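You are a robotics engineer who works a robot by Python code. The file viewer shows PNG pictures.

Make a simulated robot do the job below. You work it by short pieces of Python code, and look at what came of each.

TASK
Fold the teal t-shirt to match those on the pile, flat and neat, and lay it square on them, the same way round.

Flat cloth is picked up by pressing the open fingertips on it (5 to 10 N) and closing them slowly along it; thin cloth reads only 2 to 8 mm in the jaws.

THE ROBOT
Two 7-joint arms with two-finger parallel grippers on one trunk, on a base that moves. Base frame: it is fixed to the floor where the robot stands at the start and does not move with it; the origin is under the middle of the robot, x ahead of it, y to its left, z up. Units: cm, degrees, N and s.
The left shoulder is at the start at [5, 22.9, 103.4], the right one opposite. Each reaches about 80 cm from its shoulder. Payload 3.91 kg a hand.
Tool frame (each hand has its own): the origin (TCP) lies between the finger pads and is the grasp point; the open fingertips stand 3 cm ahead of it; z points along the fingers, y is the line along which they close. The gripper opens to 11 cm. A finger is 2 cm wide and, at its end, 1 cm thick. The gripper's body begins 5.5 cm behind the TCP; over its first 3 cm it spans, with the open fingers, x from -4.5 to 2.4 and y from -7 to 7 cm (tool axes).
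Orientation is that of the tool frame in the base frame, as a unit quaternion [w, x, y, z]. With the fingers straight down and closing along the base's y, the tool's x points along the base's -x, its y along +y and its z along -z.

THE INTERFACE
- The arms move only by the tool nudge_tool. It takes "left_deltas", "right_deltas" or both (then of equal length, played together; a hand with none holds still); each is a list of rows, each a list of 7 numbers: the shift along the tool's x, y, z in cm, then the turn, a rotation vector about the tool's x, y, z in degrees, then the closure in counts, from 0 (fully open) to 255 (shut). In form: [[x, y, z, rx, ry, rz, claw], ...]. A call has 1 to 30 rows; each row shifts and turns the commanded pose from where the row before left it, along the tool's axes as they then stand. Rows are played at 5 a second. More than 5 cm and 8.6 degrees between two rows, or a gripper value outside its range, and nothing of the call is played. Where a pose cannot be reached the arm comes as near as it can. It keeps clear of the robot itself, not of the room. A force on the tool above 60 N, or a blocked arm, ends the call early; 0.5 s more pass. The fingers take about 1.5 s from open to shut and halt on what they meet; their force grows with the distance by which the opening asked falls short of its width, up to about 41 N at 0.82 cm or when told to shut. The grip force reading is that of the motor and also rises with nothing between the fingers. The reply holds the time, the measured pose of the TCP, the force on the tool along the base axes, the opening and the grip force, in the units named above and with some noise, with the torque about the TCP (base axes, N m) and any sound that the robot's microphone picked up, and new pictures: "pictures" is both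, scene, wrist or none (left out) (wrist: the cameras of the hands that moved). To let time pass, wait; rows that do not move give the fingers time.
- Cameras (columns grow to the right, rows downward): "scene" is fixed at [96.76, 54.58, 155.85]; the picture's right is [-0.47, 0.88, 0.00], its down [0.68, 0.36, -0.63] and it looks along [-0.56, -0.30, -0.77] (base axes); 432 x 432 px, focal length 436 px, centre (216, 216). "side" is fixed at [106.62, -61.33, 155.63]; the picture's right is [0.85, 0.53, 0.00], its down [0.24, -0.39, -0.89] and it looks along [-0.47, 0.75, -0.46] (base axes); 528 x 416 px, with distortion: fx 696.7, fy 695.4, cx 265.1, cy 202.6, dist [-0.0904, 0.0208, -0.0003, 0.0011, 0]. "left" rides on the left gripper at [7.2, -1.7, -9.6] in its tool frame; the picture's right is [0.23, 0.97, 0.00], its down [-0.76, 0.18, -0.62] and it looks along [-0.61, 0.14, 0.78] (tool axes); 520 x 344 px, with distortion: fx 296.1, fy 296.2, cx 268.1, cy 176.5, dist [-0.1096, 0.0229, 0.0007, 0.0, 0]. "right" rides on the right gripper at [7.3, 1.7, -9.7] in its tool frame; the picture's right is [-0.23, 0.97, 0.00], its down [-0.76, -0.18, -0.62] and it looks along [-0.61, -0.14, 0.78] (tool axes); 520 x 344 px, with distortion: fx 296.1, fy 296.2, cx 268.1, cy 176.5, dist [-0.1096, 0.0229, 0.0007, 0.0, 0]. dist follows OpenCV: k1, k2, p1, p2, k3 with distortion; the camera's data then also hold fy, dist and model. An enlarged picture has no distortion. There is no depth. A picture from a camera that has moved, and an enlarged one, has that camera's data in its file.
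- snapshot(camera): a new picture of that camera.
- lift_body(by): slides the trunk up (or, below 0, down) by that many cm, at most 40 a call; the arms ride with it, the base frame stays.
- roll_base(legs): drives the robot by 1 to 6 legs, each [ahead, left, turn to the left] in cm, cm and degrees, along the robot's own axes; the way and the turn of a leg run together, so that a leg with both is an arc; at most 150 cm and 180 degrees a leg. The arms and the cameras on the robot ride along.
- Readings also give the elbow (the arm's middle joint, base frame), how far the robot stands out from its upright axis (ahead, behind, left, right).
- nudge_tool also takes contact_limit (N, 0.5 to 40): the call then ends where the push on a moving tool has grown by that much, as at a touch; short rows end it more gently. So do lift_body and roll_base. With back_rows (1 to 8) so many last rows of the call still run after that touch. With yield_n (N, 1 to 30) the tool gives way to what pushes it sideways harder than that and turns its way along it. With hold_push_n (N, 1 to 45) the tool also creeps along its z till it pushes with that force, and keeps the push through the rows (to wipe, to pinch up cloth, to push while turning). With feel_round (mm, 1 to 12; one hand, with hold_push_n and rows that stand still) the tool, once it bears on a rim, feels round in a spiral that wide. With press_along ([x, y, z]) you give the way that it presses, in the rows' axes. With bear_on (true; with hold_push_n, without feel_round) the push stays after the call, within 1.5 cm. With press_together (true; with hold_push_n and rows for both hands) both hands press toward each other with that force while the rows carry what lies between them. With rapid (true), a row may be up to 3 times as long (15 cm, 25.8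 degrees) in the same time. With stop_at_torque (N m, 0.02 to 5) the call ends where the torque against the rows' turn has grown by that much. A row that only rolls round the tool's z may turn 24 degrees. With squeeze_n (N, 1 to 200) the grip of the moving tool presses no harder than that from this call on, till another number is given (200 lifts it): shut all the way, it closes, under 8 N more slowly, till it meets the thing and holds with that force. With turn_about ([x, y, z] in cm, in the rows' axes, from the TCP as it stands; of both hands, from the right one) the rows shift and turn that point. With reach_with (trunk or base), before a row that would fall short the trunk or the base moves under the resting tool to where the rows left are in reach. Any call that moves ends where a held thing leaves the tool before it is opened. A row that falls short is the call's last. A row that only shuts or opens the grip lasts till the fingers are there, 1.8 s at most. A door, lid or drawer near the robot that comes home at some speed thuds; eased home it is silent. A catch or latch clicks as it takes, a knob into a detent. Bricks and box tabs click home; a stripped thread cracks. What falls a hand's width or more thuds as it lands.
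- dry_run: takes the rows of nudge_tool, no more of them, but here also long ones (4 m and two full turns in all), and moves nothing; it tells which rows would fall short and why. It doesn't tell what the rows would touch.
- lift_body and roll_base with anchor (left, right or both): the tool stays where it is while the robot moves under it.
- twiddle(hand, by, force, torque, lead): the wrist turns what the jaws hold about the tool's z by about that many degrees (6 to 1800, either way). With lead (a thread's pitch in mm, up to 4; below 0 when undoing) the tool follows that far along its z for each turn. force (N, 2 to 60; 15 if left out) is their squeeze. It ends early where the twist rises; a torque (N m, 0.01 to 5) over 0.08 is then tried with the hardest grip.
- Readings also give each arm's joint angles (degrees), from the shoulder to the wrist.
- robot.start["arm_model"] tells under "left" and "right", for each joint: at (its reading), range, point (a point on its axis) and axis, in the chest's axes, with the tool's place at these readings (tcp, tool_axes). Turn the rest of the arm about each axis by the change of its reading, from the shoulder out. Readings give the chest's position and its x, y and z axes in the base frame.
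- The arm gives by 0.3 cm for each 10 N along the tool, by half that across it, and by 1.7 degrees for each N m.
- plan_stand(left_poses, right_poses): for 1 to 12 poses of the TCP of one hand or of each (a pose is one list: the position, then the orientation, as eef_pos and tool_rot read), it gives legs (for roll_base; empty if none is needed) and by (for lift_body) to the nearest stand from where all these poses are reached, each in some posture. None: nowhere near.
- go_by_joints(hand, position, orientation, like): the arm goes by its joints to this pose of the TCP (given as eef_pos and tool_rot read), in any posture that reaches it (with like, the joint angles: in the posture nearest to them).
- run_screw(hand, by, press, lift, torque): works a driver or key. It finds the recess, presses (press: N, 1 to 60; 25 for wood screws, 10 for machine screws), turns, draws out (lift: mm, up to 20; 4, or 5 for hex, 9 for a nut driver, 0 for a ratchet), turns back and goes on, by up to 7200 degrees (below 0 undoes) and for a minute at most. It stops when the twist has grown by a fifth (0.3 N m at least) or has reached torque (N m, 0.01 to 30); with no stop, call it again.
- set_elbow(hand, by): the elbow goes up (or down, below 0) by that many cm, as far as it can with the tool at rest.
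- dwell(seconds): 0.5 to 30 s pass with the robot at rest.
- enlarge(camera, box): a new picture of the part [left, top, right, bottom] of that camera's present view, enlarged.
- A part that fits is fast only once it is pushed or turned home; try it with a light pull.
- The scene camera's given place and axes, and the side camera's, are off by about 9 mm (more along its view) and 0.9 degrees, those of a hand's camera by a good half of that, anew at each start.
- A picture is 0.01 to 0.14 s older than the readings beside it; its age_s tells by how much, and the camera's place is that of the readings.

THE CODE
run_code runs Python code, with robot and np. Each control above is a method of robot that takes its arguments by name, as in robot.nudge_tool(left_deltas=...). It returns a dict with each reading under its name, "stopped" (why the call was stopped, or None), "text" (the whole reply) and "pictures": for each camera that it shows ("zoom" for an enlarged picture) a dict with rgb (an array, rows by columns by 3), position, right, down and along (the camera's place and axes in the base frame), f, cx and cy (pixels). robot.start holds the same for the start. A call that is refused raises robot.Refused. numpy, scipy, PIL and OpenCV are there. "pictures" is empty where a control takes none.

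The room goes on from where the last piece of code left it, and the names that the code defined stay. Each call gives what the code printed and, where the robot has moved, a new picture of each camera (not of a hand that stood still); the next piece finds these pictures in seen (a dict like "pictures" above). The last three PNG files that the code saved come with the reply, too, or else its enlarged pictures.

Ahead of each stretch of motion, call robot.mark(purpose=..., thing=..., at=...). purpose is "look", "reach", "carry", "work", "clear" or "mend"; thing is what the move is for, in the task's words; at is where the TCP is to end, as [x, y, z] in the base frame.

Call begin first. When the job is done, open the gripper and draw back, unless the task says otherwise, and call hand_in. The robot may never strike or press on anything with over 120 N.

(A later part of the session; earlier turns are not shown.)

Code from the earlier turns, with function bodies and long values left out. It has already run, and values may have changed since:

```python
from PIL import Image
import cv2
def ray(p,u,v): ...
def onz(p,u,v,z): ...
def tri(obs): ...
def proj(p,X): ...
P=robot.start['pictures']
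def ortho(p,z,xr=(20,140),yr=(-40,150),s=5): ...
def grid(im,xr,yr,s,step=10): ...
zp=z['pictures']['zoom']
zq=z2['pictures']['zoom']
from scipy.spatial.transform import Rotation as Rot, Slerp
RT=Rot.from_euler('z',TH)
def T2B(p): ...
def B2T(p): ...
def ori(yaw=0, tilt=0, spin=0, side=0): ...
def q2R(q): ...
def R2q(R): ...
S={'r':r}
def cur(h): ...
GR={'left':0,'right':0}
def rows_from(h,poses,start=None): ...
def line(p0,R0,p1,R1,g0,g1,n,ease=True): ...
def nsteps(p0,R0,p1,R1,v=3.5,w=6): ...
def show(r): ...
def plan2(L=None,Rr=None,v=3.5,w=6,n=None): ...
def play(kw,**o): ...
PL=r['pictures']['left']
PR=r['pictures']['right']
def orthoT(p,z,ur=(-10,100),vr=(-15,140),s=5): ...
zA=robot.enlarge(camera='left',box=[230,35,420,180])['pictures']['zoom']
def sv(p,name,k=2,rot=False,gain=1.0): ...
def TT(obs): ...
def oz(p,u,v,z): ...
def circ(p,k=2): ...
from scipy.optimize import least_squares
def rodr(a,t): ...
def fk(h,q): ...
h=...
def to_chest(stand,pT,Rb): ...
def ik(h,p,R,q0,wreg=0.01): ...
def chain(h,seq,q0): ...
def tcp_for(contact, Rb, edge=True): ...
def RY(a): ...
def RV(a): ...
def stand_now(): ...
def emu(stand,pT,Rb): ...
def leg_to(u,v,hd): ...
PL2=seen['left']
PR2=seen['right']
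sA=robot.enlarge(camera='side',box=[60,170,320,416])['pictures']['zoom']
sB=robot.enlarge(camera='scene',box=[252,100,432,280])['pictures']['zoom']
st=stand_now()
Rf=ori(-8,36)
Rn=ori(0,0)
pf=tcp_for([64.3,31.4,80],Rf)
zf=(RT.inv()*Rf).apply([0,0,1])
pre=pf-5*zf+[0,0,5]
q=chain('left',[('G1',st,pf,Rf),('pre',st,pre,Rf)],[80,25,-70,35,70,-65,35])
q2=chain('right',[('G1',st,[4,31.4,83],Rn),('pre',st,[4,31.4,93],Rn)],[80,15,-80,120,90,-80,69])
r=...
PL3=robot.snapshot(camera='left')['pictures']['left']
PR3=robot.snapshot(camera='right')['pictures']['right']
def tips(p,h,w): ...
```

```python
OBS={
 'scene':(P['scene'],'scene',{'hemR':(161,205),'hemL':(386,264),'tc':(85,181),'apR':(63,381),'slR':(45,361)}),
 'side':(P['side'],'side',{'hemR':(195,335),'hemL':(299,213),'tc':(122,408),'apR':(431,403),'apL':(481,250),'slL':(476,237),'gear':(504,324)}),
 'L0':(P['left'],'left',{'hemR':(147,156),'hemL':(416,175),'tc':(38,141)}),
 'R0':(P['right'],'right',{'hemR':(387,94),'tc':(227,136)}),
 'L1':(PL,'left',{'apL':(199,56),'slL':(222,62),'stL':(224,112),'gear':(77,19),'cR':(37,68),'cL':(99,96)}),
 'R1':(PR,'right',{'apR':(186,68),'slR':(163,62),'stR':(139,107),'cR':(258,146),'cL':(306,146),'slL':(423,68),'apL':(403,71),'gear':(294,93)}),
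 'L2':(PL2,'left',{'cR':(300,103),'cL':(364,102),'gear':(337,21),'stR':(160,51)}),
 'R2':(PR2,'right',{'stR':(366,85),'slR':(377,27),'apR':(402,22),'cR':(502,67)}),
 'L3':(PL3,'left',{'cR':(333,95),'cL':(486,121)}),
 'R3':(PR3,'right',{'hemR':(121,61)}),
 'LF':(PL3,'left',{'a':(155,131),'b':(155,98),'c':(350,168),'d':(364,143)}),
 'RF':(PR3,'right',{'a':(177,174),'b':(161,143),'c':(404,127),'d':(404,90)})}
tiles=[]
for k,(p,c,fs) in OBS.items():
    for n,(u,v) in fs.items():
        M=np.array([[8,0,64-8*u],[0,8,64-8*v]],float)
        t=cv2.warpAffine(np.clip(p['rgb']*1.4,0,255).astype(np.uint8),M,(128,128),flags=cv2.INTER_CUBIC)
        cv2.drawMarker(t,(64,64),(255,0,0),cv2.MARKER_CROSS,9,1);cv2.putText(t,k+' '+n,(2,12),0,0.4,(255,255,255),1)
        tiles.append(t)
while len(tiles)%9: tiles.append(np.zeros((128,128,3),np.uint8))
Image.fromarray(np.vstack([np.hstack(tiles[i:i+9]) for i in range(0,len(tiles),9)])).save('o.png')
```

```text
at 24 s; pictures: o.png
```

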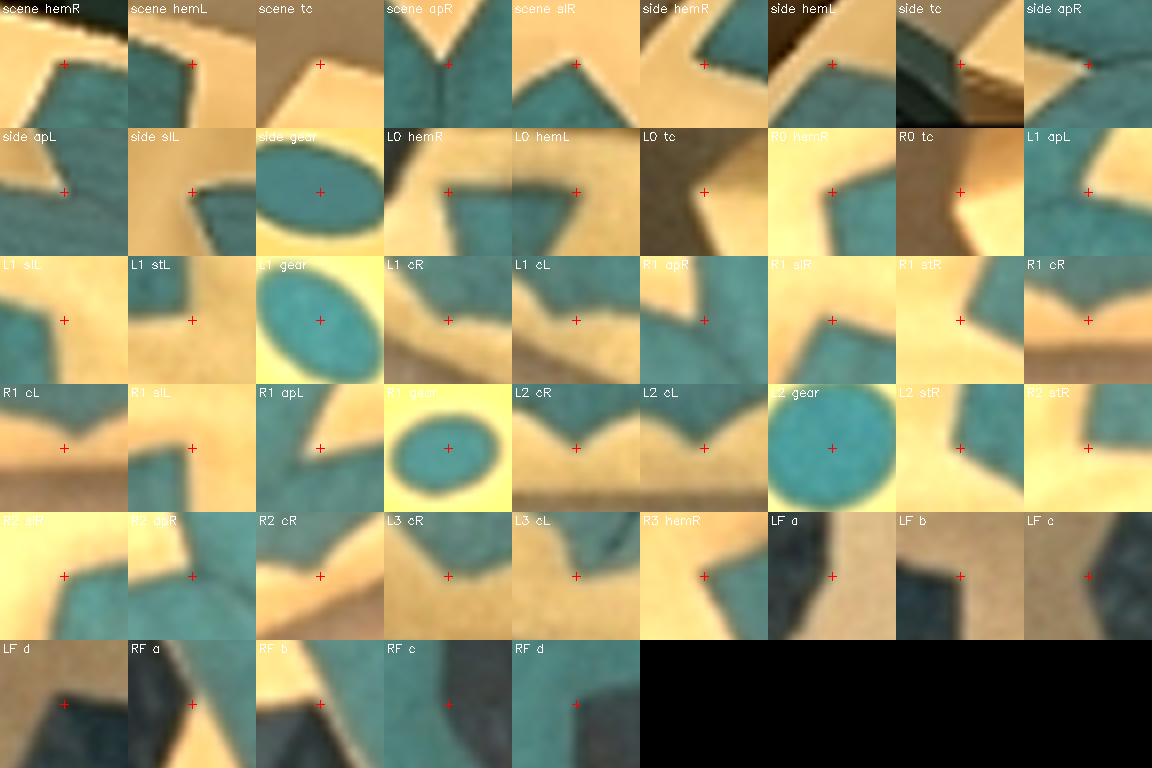

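```python
cor={('scene','hemR'):(-.5,-.3),('scene','hemL'):(.4,-.2),('scene','tc'):(-.7,-.6),('scene','apR'):(-.6,.3),('scene','slR'):(0,-.4),
('side','hemR'):(-1.3,-.5),('side','hemL'):(-.7,-.3),('side','tc'):(-.6,.2),('side','apR'):(.3,0),('side','slL'):(-.2,0),('side','gear'):(-.3,-.2),
('L0','hemR'):(-.6,-.8),('L0','hemL'):(.7,-.5),('L0','tc'):(-1.5,0),('R0','hemR'):(-1.2,.2),('R0','tc'):(-1,2),
('L1','apL'):(-1.2,.3),('L1','slL'):(-1.7,-.7),('L1','stL'):(-.5,-.7),('L1','gear'):(0,.5),('L1','cR'):(-1.5,0),('L1','cL'):(-2.5,0),
('R1','apR'):(-.8,.2),('R1','slR'):(-.7,-.3),('R1','stR'):(.3,-.2),('R1','cR'):(-.4,-.2),('R1','cL'):(1.5,-1.2),('R1','slL'):(-.7,-.3),('R1','apL'):(-2.3,2),('R1','gear'):(-.4,.8),
('L2','cL'):(-.7,0),('L2','gear'):(-.3,-.3),('L2','stR'):(-1.3,0),('R2','stR'):(-.9,-.5),('R2','apR'):(-.3,-.3),('R2','cR'):(-1.2,-.3),('L3','cR'):(.5,.6),('R3','hemR'):(-.3,-.3),
('LF','a'):(-.5,0),('LF','d'):(-1,-1.2),('RF','a'):(-.3,0),('RF','b'):(-.7,-.3),('RF','c'):(-2.2,0)}
def corrected(p,c6):
    R=np.stack([p['right'],p['down'],p['along']],1);R2=R@Rot.from_rotvec(np.radians(c6[3:])).as_matrix()
    q=dict(p);q['position']=np.array(p['position'])+R@c6[:3];q['right'],q['down'],q['along']=R2.T;return q
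names=['hemR','hemL','apR','apL','slR','slL','stR','stL','cR','cL','gear','tc']
init={'hemR':(1,20.5),'hemL':(1,69.5),'apR':(42,20.5),'apL':(42,69.5),'slR':(41,15),'slL':(41,75),'stR':(55,7),'stL':(55,83),'cR':(72,37),'cL':(72,53),'gear':(50,45),'tc':(0,0)}
cams=['scene','side','left','right'];views=['L0','R0','L1','R1','L2','R2','L3','R3']
toolpose={'LF':cur('left'),'RF':cur('right')}
def unpack(x):
    C={c:x[6*i:6*i+6] for i,c in enumerate(cams)};k=24
    V={v:x[k+6*i:k+6*i+6] for i,v in enumerate(views)};k+=48
    X={n:x[k+2*i:k+2*i+2] for i,n in enumerate(names)};k+=2*len(names)
    return C,V,X,x[k],x[k+1:]
ZT=[80,0.6]
def resid(x):
    C,V,X,z0,fg=unpack(x);out=[]
    for k,(p,c,fs) in OBS.items():
        q=corrected(p,C[c]+(V[k] if k in V else 0))
        for n,uv in fs.items():
            uv=np.array(uv,float)+cor.get((k,n),(0,0))+0.5
            if k in toolpose:
                pp,R=toolpose[k];sx={'a':-1,'b':1,'c':-1,'d':1}[n];sy={'a':-1,'b':-1,'c':1,'d':1}[n]
                Xw=pp+R.apply([sx*fg[0],sy*fg[1],fg[2]])
            else: Xw=T2B([*X[n],z0-(0.15 if n=='tc' else 0)])
            out+=list((proj(q,Xw)[0]-uv)/0.8)
    for c in cams:
        s=1 if c in('scene','side') else .6
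        out+=list(C[c]/(s*np.array([.7,.7,1.5,.7,.7,.7])))
    for v in views: out+=list(V[v]/np.array([.2,.2,.2,.2,.2,.2]))
    out+=[(z0-ZT[0])/ZT[1],(fg[0]-1)/.1,(fg[1]-5.5)/.05,(fg[2]-3)/.15]
    out+=[(X[a][0]-X[b][0]-(X['hemR'][0]-X['hemL'][0])*(X[b][1]-X[a][1])/49)/.1 for a,b in [('apR','apL'),('slR','slL'),('stR','stL'),('cR','cL')]]
    return np.array(out)
x0=np.concatenate([np.zeros(72),np.array([init[n] for n in names],float).ravel(),[80,1,5.5,3]])
sol=least_squares(resid,x0,loss='soft_l1');CC,VV,XX,z0,fg=unpack(sol.x)
print('rms',np.sqrt(np.mean(sol.fun**2)).round(2),'z0',z0.round(2),fg.round(2))
for c in cams: print(c,CC[c].round(2))
for v in views: print(v,VV[v].round(2))
print({n:XX[n].round(1).tolist() for n in names})
```

```text
rms 0.44 z0 80.04 [0.94 5.52 2.96]
scene [ 0.19  0.3   0.52 -0.12  0.43  1.03]
side [-0.16  0.06 -1.02  0.46 -0.2  -0.33]
left [ 0.48  0.13 -1.23  0.08 -0.33  0.1 ]
right [-0.33 -0.12  1.25 -0.08 -0.9   0.39]
L0 [-0.06 -0.03 -0.1   0.04 -0.1  -0.03]
R0 [ 0.14 -0.03 -0.01  0.01  0.1  -0.03]
L1 [ 0.01  0.02 -0.03 -0.01 -0.02 -0.03]
R1 [-0.07 -0.    0.06 -0.02 -0.08 -0.1 ]
L2 [ 0.02  0.03 -0.02 -0.03  0.    0.08]
R2 [-0.04 -0.01  0.01 -0.02 -0.08 -0.02]
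L3 [ 0.07 -0.08 -0.04  0.04  0.03  0.03]
R3 [-0.01  0.12  0.03 -0.04  0.   -0.02]
{'hemR': [0.9, 20.3], 'hemL': [1.0, 70.3], 'apR': [42.7, 20.1], 'apL': [42.8, 70.7], 'slR': [40.7, 15.5], 'slL': [40.8, 75.5], 'stR': [54.3, 7.0], 'stL': [54.5, 83.9], 'cR': [72.0, 37.7], 'cL': [72.0, 53.4], 'gear': [50.4, 45.5], 'tc': [-0.5, -0.1]}
at 24 s; pictures: none, as the robot has not moved
```

```python
def cc(p,c): return corrected(p,CC[c])
zpc=cc(zp,'side');zAc=cc(zA,'left');zqc=cc(zq,'left')
print('collar pt R', TT([(zpc,51,184),(zAc,724*h,125*h)]) if False else '')
hh=.5
print('collar R', TT([(zpc,51,184),(zAc,724*hh,125*hh),(zqc,362,60)]))
print('collar L', TT([(zpc,120,110),(zAc,888*hh,310*hh),(zqc,517,94)]))
print('gear', TT([(zpc,381,193),(zAc,473*hh,442*hh),(zqc,312,205)]))
R1c=cc(PR,'right')
for zz in (82.5,83.2,84):
    print(zz,[oz(zAc,u*hh,v*hh,zz)[:2].tolist() for u,v in [(560,105),(724,125),(888,310),(884,427),(430,645),(126,447),(473,442)]])
    print('   side',[oz(zpc,u,v,zz)[:2].tolist() for u,v in [(75,215),(51,184),(120,110),(192,76),(381,193),(528,310)]])
print('base',oz(zpc,86,262,80),oz(zpc,528,374,80))
Image.fromarray(np.hstack([orthoT(zAc,83.2,(10,65),(80,130),10),orthoT(zpc,83.2,(10,65),(80,130),10)])).save('o.png')
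```

```text
collar pt R 
collar R (array([18.7, 98.5, 81.2]), [0.52, 0.42, 0.89])
collar L (array([ 20.1, 113. ,  82.1]), [0.15, 0.34, 0.28])
gear (array([ 39.6, 103.8,  83. ]), [0.09, 0.21, 0.21])
82.5 [[22.0, 92.1], [18.2, 98.2], [19.6, 112.7], [24.4, 119.9], [56.7, 116.6], [53.4, 89.3], [39.8, 104.2]]
   side [[21.6, 92.9], [19.0, 97.1], [20.5, 111.7], [23.9, 120.3], [39.6, 104.7], [50.2, 90.8]]
83.2 [[21.7, 91.7], [17.9, 97.8], [19.4, 112.1], [24.1, 119.2], [55.9, 115.9], [52.7, 89.0], [39.2, 103.7]]
   side [[21.9, 91.4], [19.3, 95.5], [20.7, 110.0], [24.2, 118.5], [39.7, 103.1], [50.2, 89.4]]
84 [[21.3, 91.3], [17.6, 97.2], [19.0, 111.3], [23.7, 118.3], [55.1, 115.1], [51.9, 88.6], [38.6, 103.1]]
   side [[22.2, 89.7], [19.7, 93.8], [21.1, 108.1], [24.5, 116.5], [39.8, 101.3], [50.2, 87.7]]
base [23.  91.4 80. ] [50.9 87.2 80. ]
at 24 s; pictures: o.png
```

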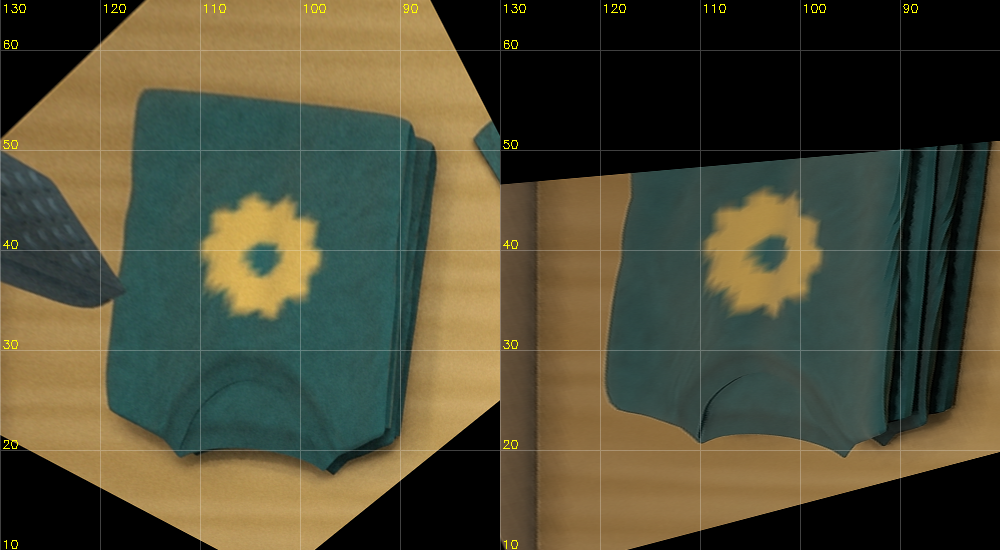

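```python
def cnt(w): return float(np.clip(255*(1-w/11),0,255))
pf=tcp_for([65.0,31.4,80],Rf)
chain('left',[('G1',stand_now(),pf,Rf)],S['r']['left_joint angles'])
kw=plan2((pf+[0,0,1.0],Rf,cnt(6.5)),([3.6,31.4,84.0],Rn,cnt(6.5)),n=6)
print(robot.dry_run(**kw)['text'])
robot.mark(purpose='reach',thing='teal t-shirt, hem and shoulder on the right fold line',at=T2B([3.6,31.4,83]).tolist())
r=play(kw,contact_limit=8)
def pinch(hs,force=7,pre=5,n=10,post=2,pics='none'):
    kw={}
    for h in hs:
        g0=GR[h];kw[h+'_deltas']=[[0]*6+[g0]]*pre+[[0]*6+[g0+(255-g0)*(i+1)/n] for i in range(n)]+[[0]*6+[255]]*post
    R=cur(hs[0])[1];pa=R.inv().apply([0,0,-1.])
    o={} if pa[2]>0.999 else {'press_along':pa.tolist()}
    return play(kw,hold_push_n=force,pictures=pics,**o)
r=pinch(['right'],pre=6)
```

```text
l G1         err 0.0 0.0 q [81, 27, -73, 24, 54, -58, 37] elbow [ 28.  50. 100.] rel [ 72.  46. -20.]
every row is in reach
t 28.2 stopped None
left T [64.  31.5 84.1] z [ 0.58 -0.08 -0.81] y [0.13 0.99 0.  ] F [-0.2, 0.3, 0.0] w 6.51 gf 0.1 elb [ 28.  51. 100.] q [82, 27, -72, 25, 53, -60, 38]
right T [ 3.6 31.3 84. ] z [-0. -0. -1.] y [ 0.  1. -0.] F [-0.1, 0.0, 0.2] w 6.51 gf 0.1 elb [-10.   5. 105.] q [93, 7, -93, 116, 92, -86, 66]
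base T [-19.9  47.4] -43.0 chest z 103.39 out [77.0, 30.0, 50.0, 30.0]
t 34.0 stopped None
left T [64.  31.5 84.1] z [ 0.58 -0.08 -0.81] y [0.13 0.99 0.  ] F [0.0, 0.3, 0.0] w 6.51 gf 0.0 elb [ 28.  51. 100.] q [82, 27, -72, 25, 53, -60, 38]
right T [ 3.6 31.4 83.5] z [ 0. -0. -1.] y [-0.  1. -0.] F [1.2, 0.4, 4.7] w 0.4 gf 41.0 elb [-10.   5. 105.] q [92, 7, -94, 116, 91, -86, 66]
base T [-19.9  47.4] -43.0 chest z 103.38 out [77.0, 30.0, 50.0, 30.0]
at 34 s; pictures: scene, right, left, side
```

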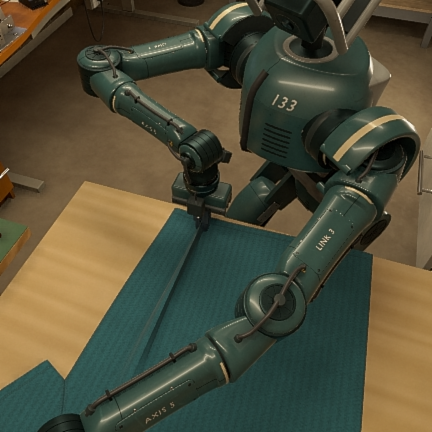

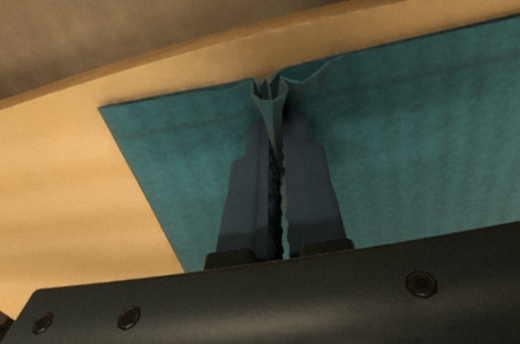

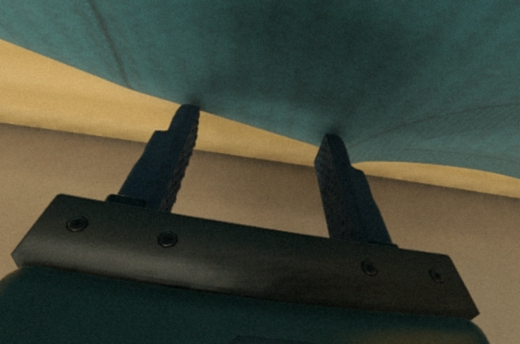

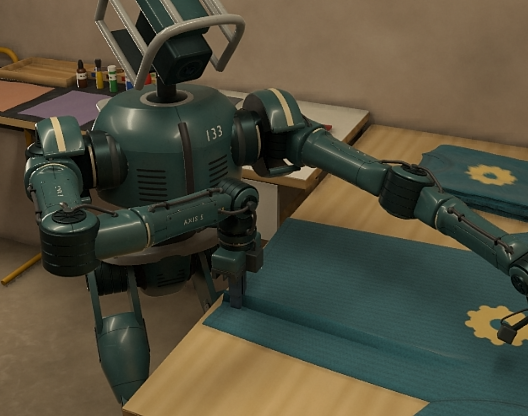

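```python
a=robot.enlarge(camera='right',box=[200,40,350,140])['pictures']['zoom'];sv(a,'a.png',2,gain=1.8)
p=cc(robot.snapshot(camera='left')['pictures']['left'],'left')
Image.fromarray(orthoT(p,80.3,(55,78),(15,50),20)).save('o.png')
pp,R=cur('left');print([B2T(pp+R.apply([1,s*3.25,3])).round(1) for s in (-1,1)])
```

```text
[array([64.5, 28.1, 81.1]), array([65.3, 34.6, 81.1])]
at 34 s; pictures: a.png, o.png
```

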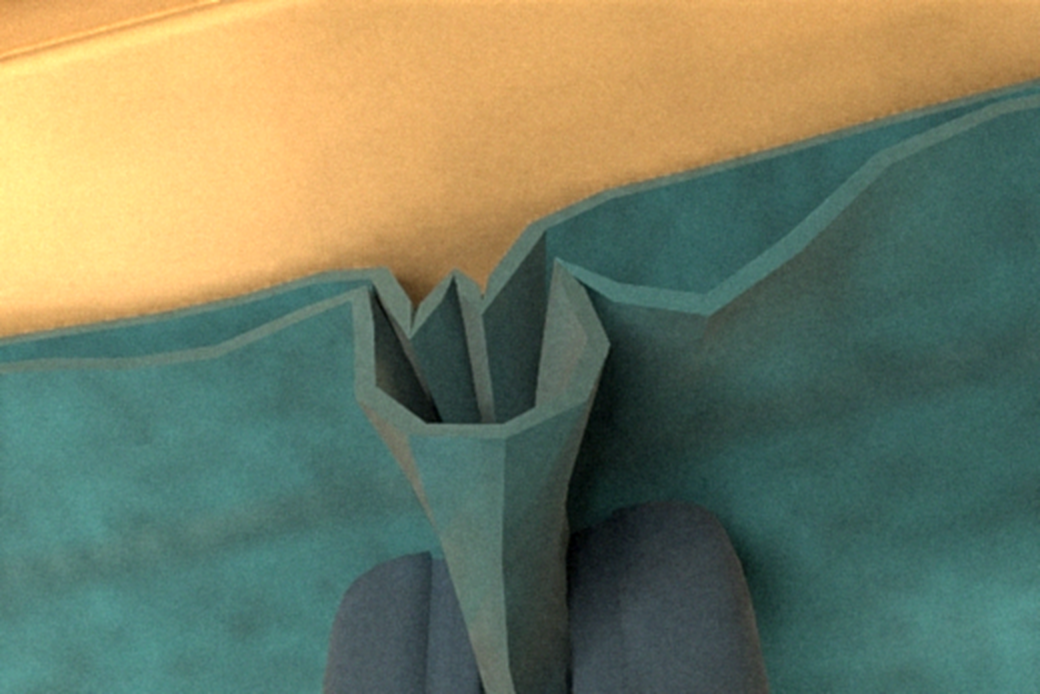

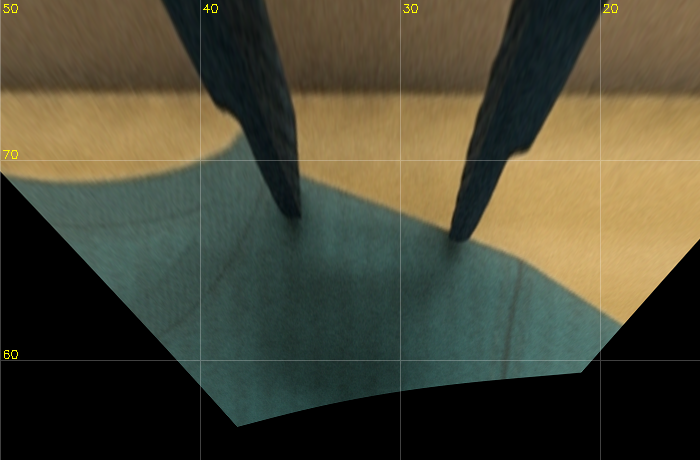

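```python
robot.mark(purpose='reach',thing='teal t-shirt, shoulder on the right fold line',at=T2B(pf).tolist())
r=pinch(['left'],pre=6,force=8)
def curT(h): p,R=cur(h); return B2T(p),R
print('span',np.linalg.norm(curT('left')[0]-curT('right')[0]))
if r['left_gripper_width']>0.15:
    (a,Ra),(b,Rb)=curT('left'),curT('right')
    robot.mark(purpose='work',thing='teal t-shirt: lift it by the right fold line',at=T2B(a+[0,5,10]).tolist())
    r=play(plan2((a+[0,5,10],Ra),(b+[0,3,10],Rb),n=6))
```

```text
t 40.0 stopped None
left T [64.  31.4 83.5] z [ 0.59 -0.09 -0.81] y [ 0.14  0.99 -0.01] F [0.3, 0.4, 7.0] w 0.47 gf 38.9 elb [ 28.  50. 100.] q [82, 27, -71, 24, 52, -59, 37]
right T [ 3.6 31.4 83.5] z [ 0.01 -0.   -1.  ] y [-0.  1. -0.] F [1.0, 0.3, 5.2] w 0.4 gf 41.2 elb [-10.   5. 105.] q [92, 7, -94, 116, 91, -86, 66]
base T [-19.9  47.4] -43.0 chest z 103.39 out [75.0, 30.0, 49.0, 30.0]
span 60.43242838079569
t 41.5 stopped None
left T [64.  36.4 93.1] z [ 0.58 -0.08 -0.81] y [ 0.13  0.99 -0.01] F [-0.8, 0.3, -0.6] w 0.47 gf 38.4 elb [ 30.  57. 103.] q [87, 39, -68, 41, 52, -72, 37]
right T [ 3.7 34.4 93.3] z [ 0.  0. -1.] y [-0.  1.  0.] F [0.7, 0.1, -0.4] w 0.4 gf 40.8 elb [ -9.   7. 110.] q [101, 2, -81, 112, 104, -94, 69]
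base T [-19.9  47.4] -43.0 chest z 103.39 out [72.0, 30.0, 53.0, 30.0]
at 42 s; pictures: scene, right, left, side
```

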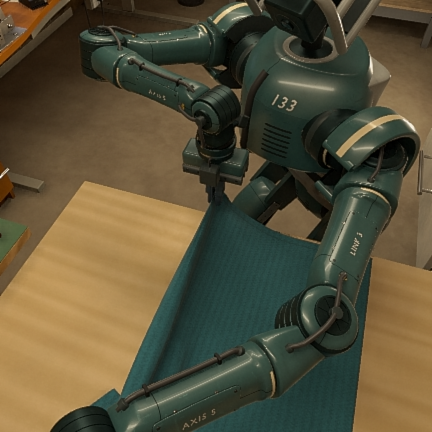

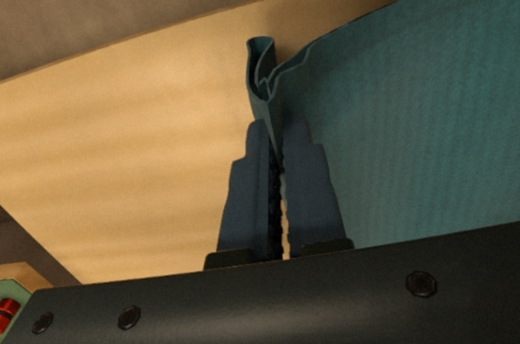

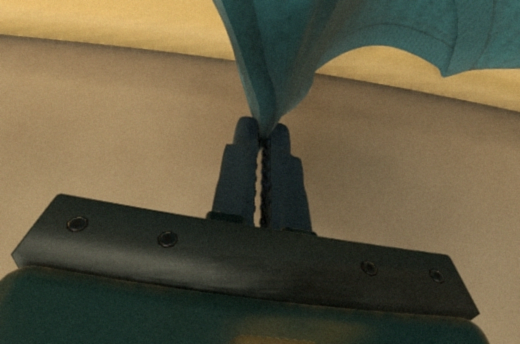

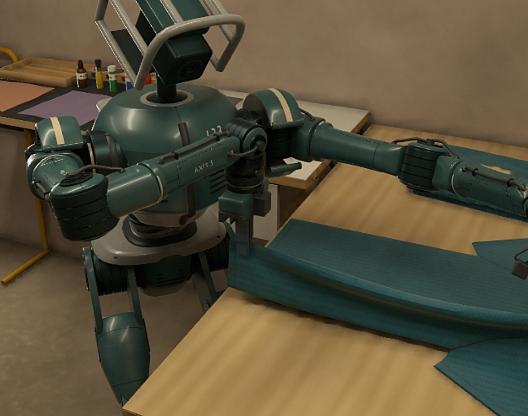

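```python
a=robot.enlarge(camera='right',box=[200,20,350,140])['pictures']['zoom'];sv(a,'a.png',2,gain=2)
b=robot.enlarge(camera='side',box=[200,200,528,416])['pictures']['zoom'];sv(b,'b.png',2,gain=1.6)
```

```text
at 42 s; pictures: a.png, b.png
```

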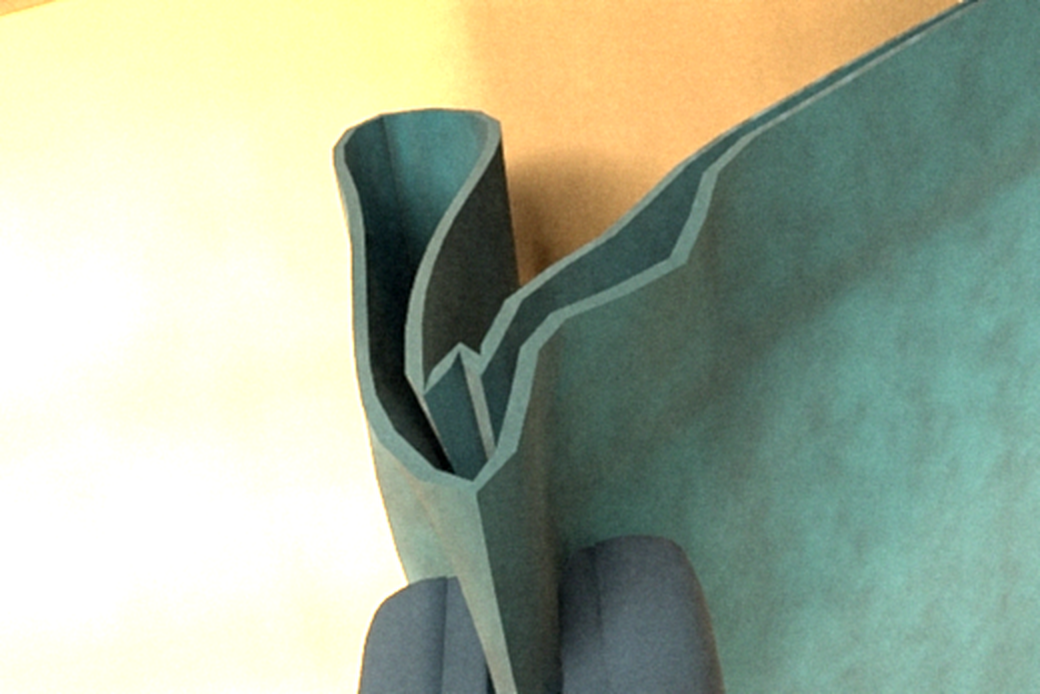

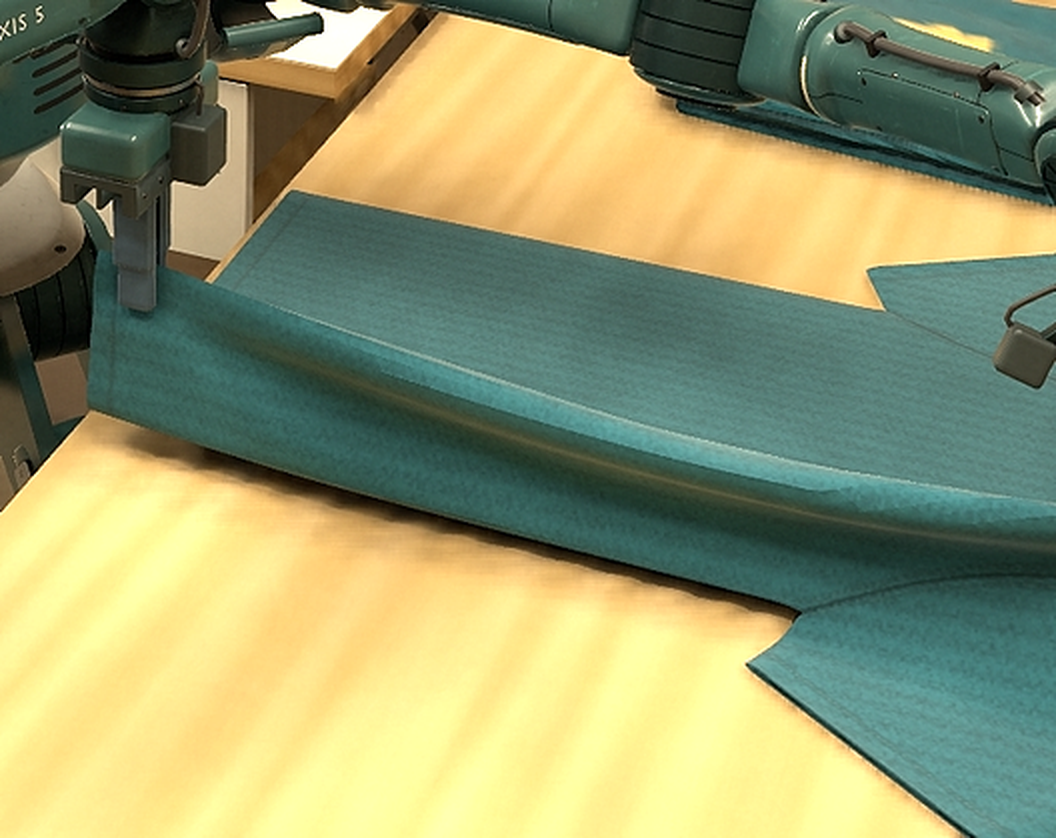

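```python
Rf0=ori(0,32)
st2=(-16,43,0,126)
q=S['r']['left_joint angles'];n=stand_now();st1u=(n[0],n[1],n[2],126)
def rel(stand,a,l,z): return np.array([stand[0],stand[1],0])+Rot.from_euler('z',stand[2],degrees=True).apply([a,l,z])
SP=61.8
chain('left',[('up',st1u,[64,36.4,115.7],Rf),('cross',st1u,rel(st1u,45,SP/2,137),RY(n[2])*RV(15)*RY(90)*Rf0),('far',st2,[59,43+SP/2,135],RV(55)*RY(90)*Rf0),('mid',st2,[33,43+SP/2,108],RV(35)*RY(90)*Rf0),('down',st2,[7,43+SP/2,83.5],RV(25)*RY(90)*Rf0)],q)
chain('right',[('up',st1u,[3.7,34.4,115.9],Rn),('cross',st1u,rel(st1u,45,-SP/2,137),RY(n[2])*RV(15)*RY(90)*Rn),('far',st2,[59,43-SP/2,135],RV(55)*RY(90)*Rn),('mid',st2,[33,43-SP/2,108],RV(35)*RY(90)*Rn),('down',st2,[7,43-SP/2,83.5],RV(25)*RY(90)*Rn)],S['r']['right_joint angles'])
robot.mark(purpose='work',thing='teal t-shirt: lift it by the right fold line to turn it over',at=T2B([64,36.4,116]).tolist())
r=robot.lift_body(by=22.5);show(r)
```

```text
l up         err 0.0 0.0 q [87, 39, -68, 42, 52, -72, 37] elbow [ 30.  57. 126.] rel [ 69.  49. -10.]
l cross      err 0.0 0.0 q [142, 41, -112, 94, 94, -115, 132] elbow [ 24.  64. 145.] rel [45. 31. 11.]
l far        err 0.0 0.0 q [115, 13, -116, 33, 68, -66, 131] elbow [ 17.  71. 138.] rel [75. 31.  9.]
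l mid        err 0.0 0.0 q [104, 51, -116, 117, 49, -93, 171] elbow [ 10.  89. 130.] rel [ 49.  31. -18.]
l down       err 0.0 0.0 q [6, 57, -72, 128, -9, -101, 172] elbow [ -9.  91. 108.] rel [ 23.  31. -42.]
r up         err 0.0 0.0 q [105, 2, -84, 112, 106, -90, 68] elbow [ -9.   7. 134.] rel [ 26.   7. -10.]
r cross      err 0.0 0.0 q [127, 53, -85, 89, 103, -112, -52] elbow [-36.  -1. 138.] rel [ 45. -31.  11.]
r far        err 0.0 0.0 q [110, 28, -90, 41, 81, -56, -74] elbow [ 16.   7. 136.] rel [ 75. -31.   9.]
r mid        err 0.0 0.0 q [94, 72, -100, 120, 60, -63, -34] elbow [  1.  -9. 127.] rel [ 49. -31. -18.]
r down       err 0.0 0.0 q [47, 80, -117, 132, -6, -52, 9] elbow [ -6. -10. 120.] rel [ 23. -31. -42.]
t 46.6 stopped the arm was blocked (the scanner: something stands in the trunk's way); the commanded pose is now the measured one
left T [ 64.1  36.5 113.3] z [ 0.58 -0.08 -0.81] y [ 0.13  0.99 -0.01] F [-0.7, 0.0, -0.8] w 0.47 gf 38.8 elb [ 30.  57. 123.] q [88, 39, -69, 41, 54, -72, 37]
right T [  3.7  34.3 113.6] z [ 0.  0. -1.] y [-0.  1.  0.] F [1.0, 0.2, -0.4] w 0.4 gf 42.0 elb [ -9.   7. 130.] q [102, 2, -82, 112, 104, -94, 68]
base T [-19.9  47.4] -43.0 chest z 123.61 out [72.0, 30.0, 53.0, 30.0]
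at 47 s; pictures: scene, right, left, side
```

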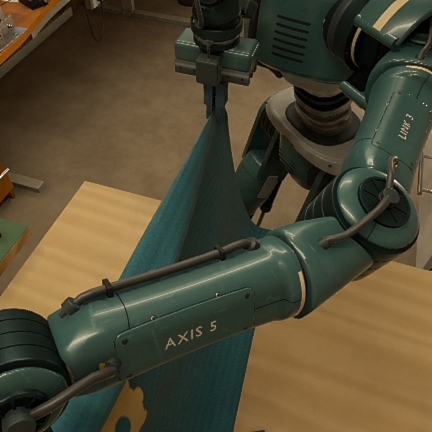

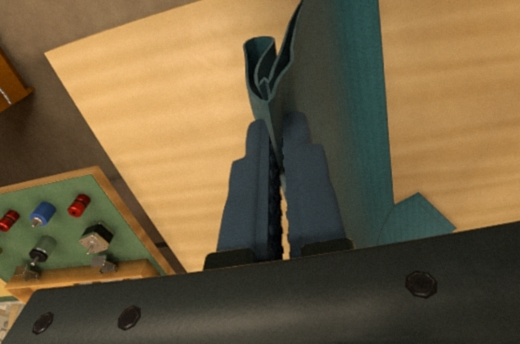

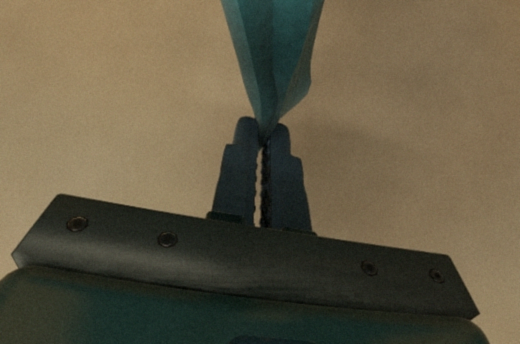

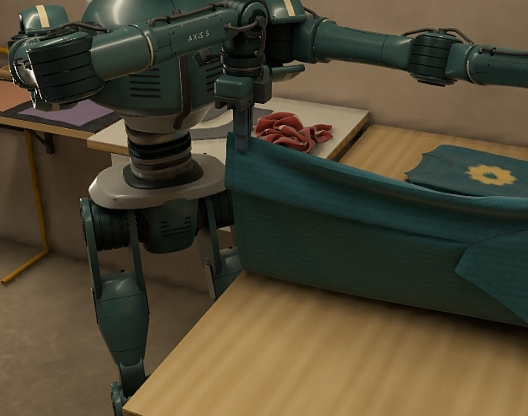

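```python
def line_pose(c,ang,span,RL,RR):
    d=np.array([np.cos(np.radians(ang)),np.sin(np.radians(ang)),0])
    return (np.array(c)+d*span/2,RL),(np.array(c)-d*span/2,RR)
def path2(fn,n):
    L=[];Rr=[]
    for i in range(1,n+1):
        l,r_=fn(i/n);L.append((T2B(l[0]),l[1],l[2] if len(l)>2 else GR['left']));Rr.append((T2B(r_[0]),r_[1],r_[2] if len(r_)>2 else GR['right']))
    return {'left_deltas':rows_from('left',L),'right_deltas':rows_from('right',Rr)}
def ease(t): return 0.35*t+0.65*(0.5-0.5*np.cos(np.pi*t))
def sl(Ra,Rb,t): return Slerp([0,1],Rot.concatenate([Ra,Rb]))(float(np.clip(t,0,1)))
def maxstep(kw): return {k:(round(max(np.linalg.norm(x[:3]) for x in v),1),round(max(np.linalg.norm(x[3:6]) for x in v),1),len(v)) for k,v in kw.items()}
n=stand_now()
(a,Ra),(b,Rb)=curT('left'),curT('right')
c0=(a+b)/2;ang0=np.degrees(np.arctan2(*(a-b)[[1,0]]));sp0=np.linalg.norm(a-b)
Rf0=ori(0,22)
c1=rel(n,47,0,0);c1[2]=137;ang1=90+n[2]
RL1=RY(n[2])*RV(28)*RY(90)*Rf0;RR1=RY(n[2])*RV(28)*RY(90)*Rn
def f(t):
    e=ease(t);c=c0+(c1-c0)*e;c[2]=c0[2]+(c1[2]-c0[2])*ease(min(1,t*1.25))
    return line_pose(c,ang0+(ang1-ang0)*e,sp0+(61.4-sp0)*min(1,2*t),sl(Ra,RL1,e),sl(Rb,RR1,e))
kw=path2(f,18);print(maxstep(kw),ang0,sp0);print(robot.dry_run(**kw)['text'])
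st2=(-17,43,0,123.6)
for lean in (12,22):
  for tl in (15,30):
    print(lean,tl);Rq=ori(0,lean)
    chain('left',[('far',st2,[57,43+SP/2,135],RV(55)*RY(90)*Rq),('mid',st2,[33,43+SP/2,108],RV(tl+10)*RY(90)*Rq),('down',st2,[7,43+SP/2,83.5],RV(tl)*RY(90)*Rq)],[142,41,-112,94,94,-115,132])
```

```text
{'left_deltas': (np.float64(3.1), np.float64(4.5), 18), 'right_deltas': (np.float64(4.0), np.float64(4.1), 18)} 2.016721593147167 60.41746519012529
every row is in reach
12 15
l far        err 0.0 0.0 q [118, 24, -106, 43, 79, -59, 119] elbow [ 14.  77. 137.] rel [74. 31. 11.]
l mid        err 0.0 0.0 q [111, 59, -113, 112, 70, -76, 148] elbow [  5.  92. 129.] rel [ 50.  31. -16.]
l down       err 0.0 0.0 q [36, 75, -93, 136, 18, -74, 172] elbow [ -6.  95. 115.] rel [ 24.  31. -40.]
12 30
l far        err 0.0 0.0 q [118, 24, -106, 43, 79, -59, 119] elbow [ 14.  77. 137.] rel [74. 31. 11.]
l mid        err 0.0 0.0 q [103, 65, -108, 121, 50, -73, 159] elbow [  2.  93. 126.] rel [ 50.  31. -16.]
l down       err 0.0 0.0 q [-15, 71, -50, 137, -9, -72, 172] elbow [-14.  95. 112.] rel [ 24.  31. -40.]
22 15
l far        err 0.0 0.0 q [118, 20, -111, 40, 73, -63, 126] elbow [ 15.  74. 137.] rel [74. 31. 11.]
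l mid        err 0.0 0.0 q [112, 53, -117, 112, 67, -84, 155] elbow [  7.  90. 130.] rel [ 50.  31. -16.]
l down       err 0.0 0.0 q [28, 67, -86, 135, 15, -91, 172] elbow [ -5.  94. 111.] rel [ 24.  31. -40.]
22 30
l far        err 0.0 0.0 q [118, 20, -111, 40, 73, -63, 126] elbow [ 15.  74. 137.] rel [74. 31. 11.]
l mid        err 0.0 0.0 q [105, 59, -111, 121, 47, -84, 166] elbow [  5.  91. 127.] rel [ 50.  31. -16.]
l down       err 0.0 0.0 q [-4, 65, -61, 135, -11, -88, 172] elbow [-12.  93. 109.] rel [ 24.  31. -40.]
at 47 s; pictures: scene, side
```

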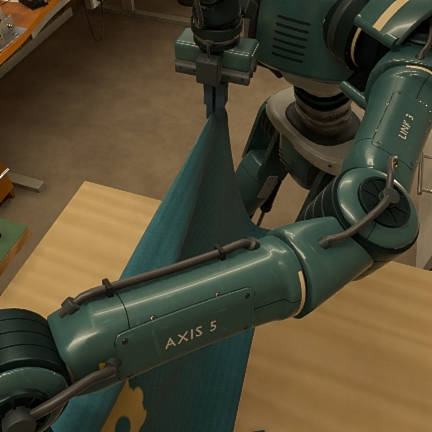

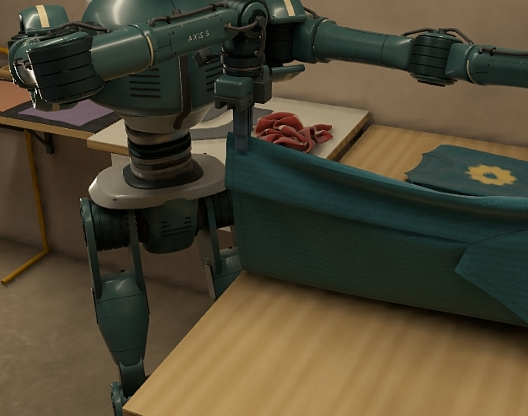

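```python
robot.mark(purpose='work',thing='teal t-shirt: lift it clear and turn it crosswise',at=T2B(f(1)[0][0]).tolist())
r=play(kw)
```

```text
t 51.3 stopped None
left T [ 35.3  37.7 136.9] z [ 0.58 -0.02 -0.82] y [-0.64  0.61 -0.47] F [-0.8, -0.7, -0.9] w 0.43 gf 38.5 elb [ 27.  65. 138.] q [129, 47, -88, 95, 82, -115, 133]
right T [ -6.5  -7.  137. ] z [ 0.34 -0.33 -0.88] y [-0.64  0.61 -0.47] F [0.6, 0.4, -0.4] w 0.4 gf 40.5 elb [-38.  -0. 137.] q [132, 55, -89, 92, 98, -102, -52]
base T [-19.9  47.4] -43.0 chest z 123.76 out [50.0, 30.0, 51.0, 53.0]
at 52 s; pictures: scene, right, left, side
```

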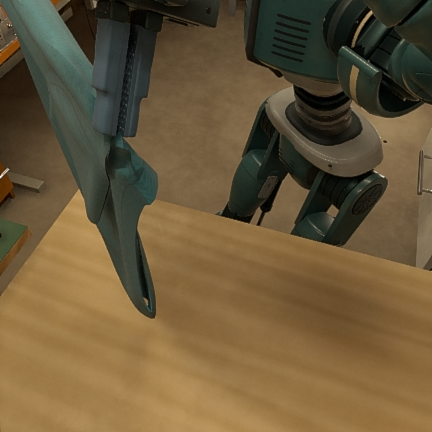

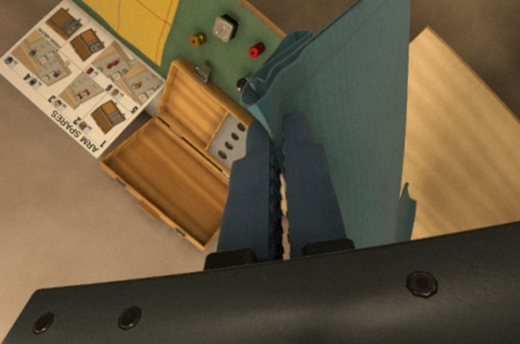

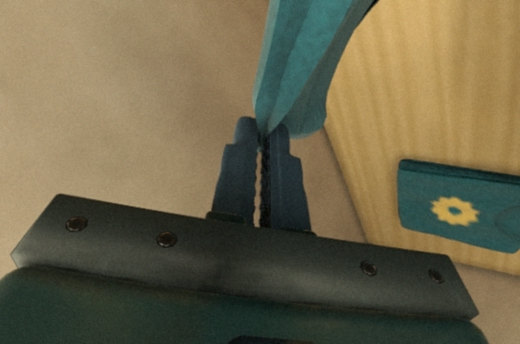

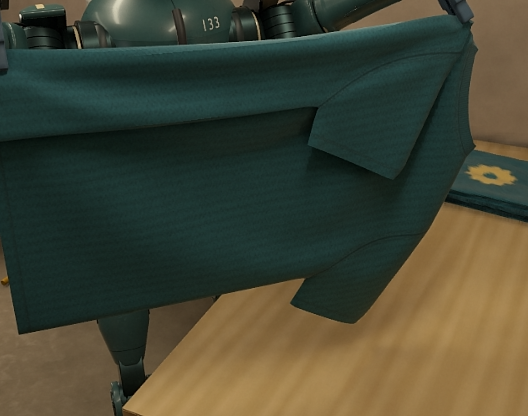

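```python
SC=cc(seen['scene'],'scene');SD=cc(seen['side'],'side');PL4=cc(seen['left'],'left')
print('sleeve tip',TT([(SC,154,318),(SD,355,323)]))
print('flap sleeve tip',TT([(SC,95,224),(SD,393,179)]))
Image.fromarray(orthoT(PL4,82.8,(10,65),(80,130),10)).save('o.png')
robot.mark(purpose='work',thing='teal t-shirt: carry it crosswise over the table',at=T2B([32,73,137]).tolist())
lg=leg_to(-15,42,0);print(lg)
r=robot.roll_base(legs=[lg]);show(r);print(stand_now())
```

```text
sleeve tip (array([27.3, 31. , 83. ]), [0.77, 0.77])
flap sleeve tip (array([ 31.3,  28.2, 112.8]), [0.09, 0.09])
[6.695213129035667, -3.283267793657662, 43.0]
t 54.4 stopped None
left T [ 32.3  72.2 136.9] z [ 0.44  0.37 -0.82] y [-0.88  0.01 -0.47] F [0.1, -0.5, -0.9] w 0.43 gf 38.5 elb [  8.  86. 138.] q [129, 47, -88, 95, 82, -115, 133]
right T [ 31.6  10.9 137. ] z [ 0.47 -0.01 -0.88] y [-0.88  0.01 -0.47] F [0.5, 1.1, -0.2] w 0.4 gf 40.7 elb [  4.  -5. 137.] q [132, 55, -89, 92, 98, -102, -52]
base T [-14.7  42.2] -0.4 chest z 123.75 out [50.0, 30.0, 51.0, 53.0]
(np.float64(-15.061068239148558), np.float64(42.09507124944333), -0.40000000000000036, 123.75)
at 55 s; pictures: scene, right, left, side, o.png
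```

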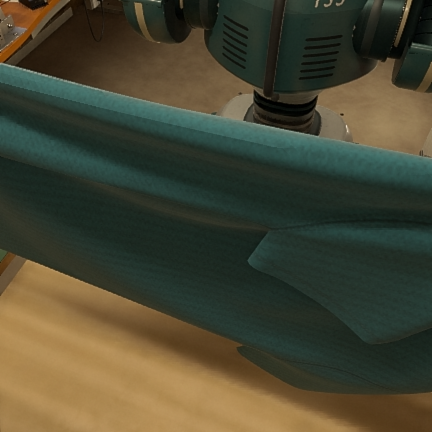

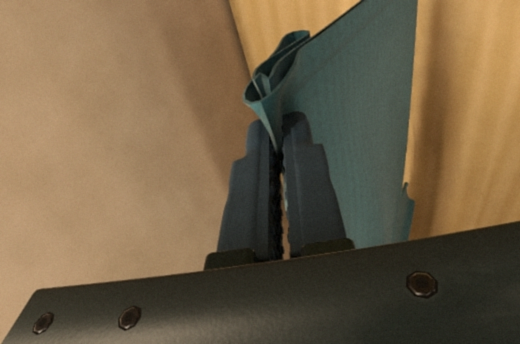

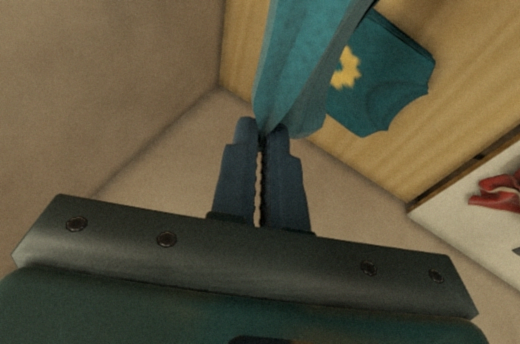

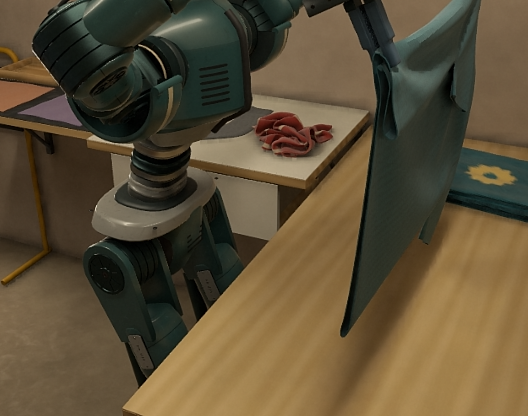

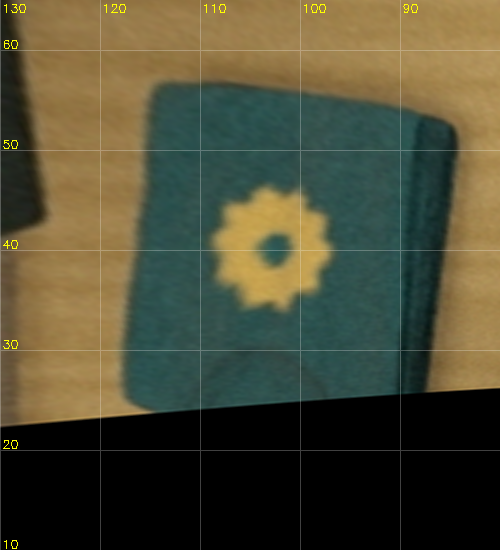

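```python
(a,Ra),(b,Rb)=curT('left'),curT('right')
vc=42.0;sp=61.5
def hold(u,z_,tl,lean=22):
    return line_pose([u,vc,z_],90,sp,RV(tl)*RY(90)*ori(0,lean),RV(tl)*RY(90)*Rn)
def f1(t):
    e=ease(t);l,r_=hold(60.5,134.8,65)
    return (a+(l[0]-a)*e,sl(Ra,l[1],e)),(b+(r_[0]-b)*e,sl(Rb,r_[1],e))
KU=[60.5,55.5,31,6.5];KZ=[134.8,131.5,108.5,84.4];KT=[65,62,35,25]
KS=np.concatenate([[0],np.cumsum(np.hypot(np.diff(KU),np.diff(KZ)))]);KS/=KS[-1]
def f2(t):
    e=0.6*t+0.4*(0.5-0.5*np.cos(np.pi*t))
    return hold(np.interp(e,KS,KU),np.interp(e,KS,KZ),np.interp(e,KS,KT))
def fall(t): return f1(t*3) if t<=1/3 else f2((t-1/3)*1.5)
kw=path2(fall,30);print(maxstep(kw));print(robot.dry_run(**kw)['text'])
```

```text
{'left_deltas': (np.float64(4.5), np.float64(5.0), 30), 'right_deltas': (np.float64(4.5), np.float64(5.0), 30)}
every row is in reach
at 57 s; pictures: scene, side
```

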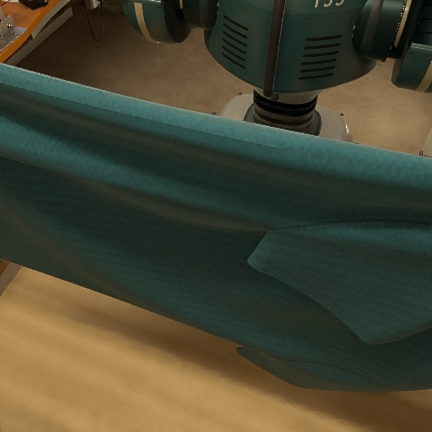

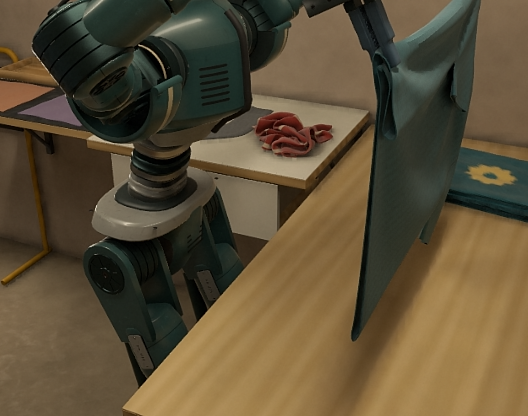

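```python
robot.mark(purpose='work',thing='teal t-shirt: lay it face down with the first side folded in',at=T2B(f2(1)[0][0]).tolist())
r=play(path2(f1,12))
kw=path2(f2,24);print(maxstep(kw))
r=play(kw)
def tops(z=80.8,ur=(-5,75),vr=(-5,95),s=7,name='o.png',cams=('scene','side')):
    ims=[]
    for c in cams:
        p=cc(robot.snapshot(camera=c)['pictures'][c],c);p['rgb']=np.clip(p['rgb']*1.35,0,255).astype(np.uint8);ims.append(orthoT(p,z,ur,vr,s))
    Image.fromarray(np.hstack(ims)).save(name)
tops()
```

```text
t 59.6 stopped None
left T [ 60.4  72.7 134.8] z [ 0.84  0.37 -0.39] y [-0.42 -0.   -0.91] F [-0.2, -0.6, -0.8] w 0.4 gf 37.5 elb [ 17.  76. 134.] q [111, 25, -96, 48, 50, -61, 136]
right T [ 60.4  11.3 134.7] z [ 0.91 -0.   -0.42] y [-0.42 -0.   -0.91] F [0.7, 0.1, 0.1] w 0.4 gf 40.5 elb [ 16.   5. 133.] q [109, 31, -89, 48, 74, -47, -67]
base T [-14.7  42.2] -0.4 chest z 123.69 out [79.0, 30.0, 40.0, 42.0]
{'left_deltas': (np.float64(3.8), np.float64(3.0), 24), 'right_deltas': (np.float64(3.8), np.float64(3.0), 24)}
t 65.2 stopped None
left T [ 6.6 72.8 84.4] z [ 0.39  0.38 -0.84] y [-0.9  -0.   -0.43] F [0.4, -0.7, 0.0] w 0.4 gf 37.1 elb [-10.  93. 110.] q [-4, 67, -63, 139, -7, -92, 172]
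right T [ 6.6 11.4 84.4] z [ 0.43 -0.   -0.9 ] y [-0.9   0.   -0.43] F [0.6, 0.8, 0.4] w 0.4 gf 41.5 elb [ -7. -12. 120.] q [57, 84, -126, 139, -5, -54, 6]
base T [-14.7  42.2] -0.4 chest z 123.7 out [30.0, 30.0, 57.0, 60.0]
at 65 s; pictures: scene, right, left, side, o.png
```

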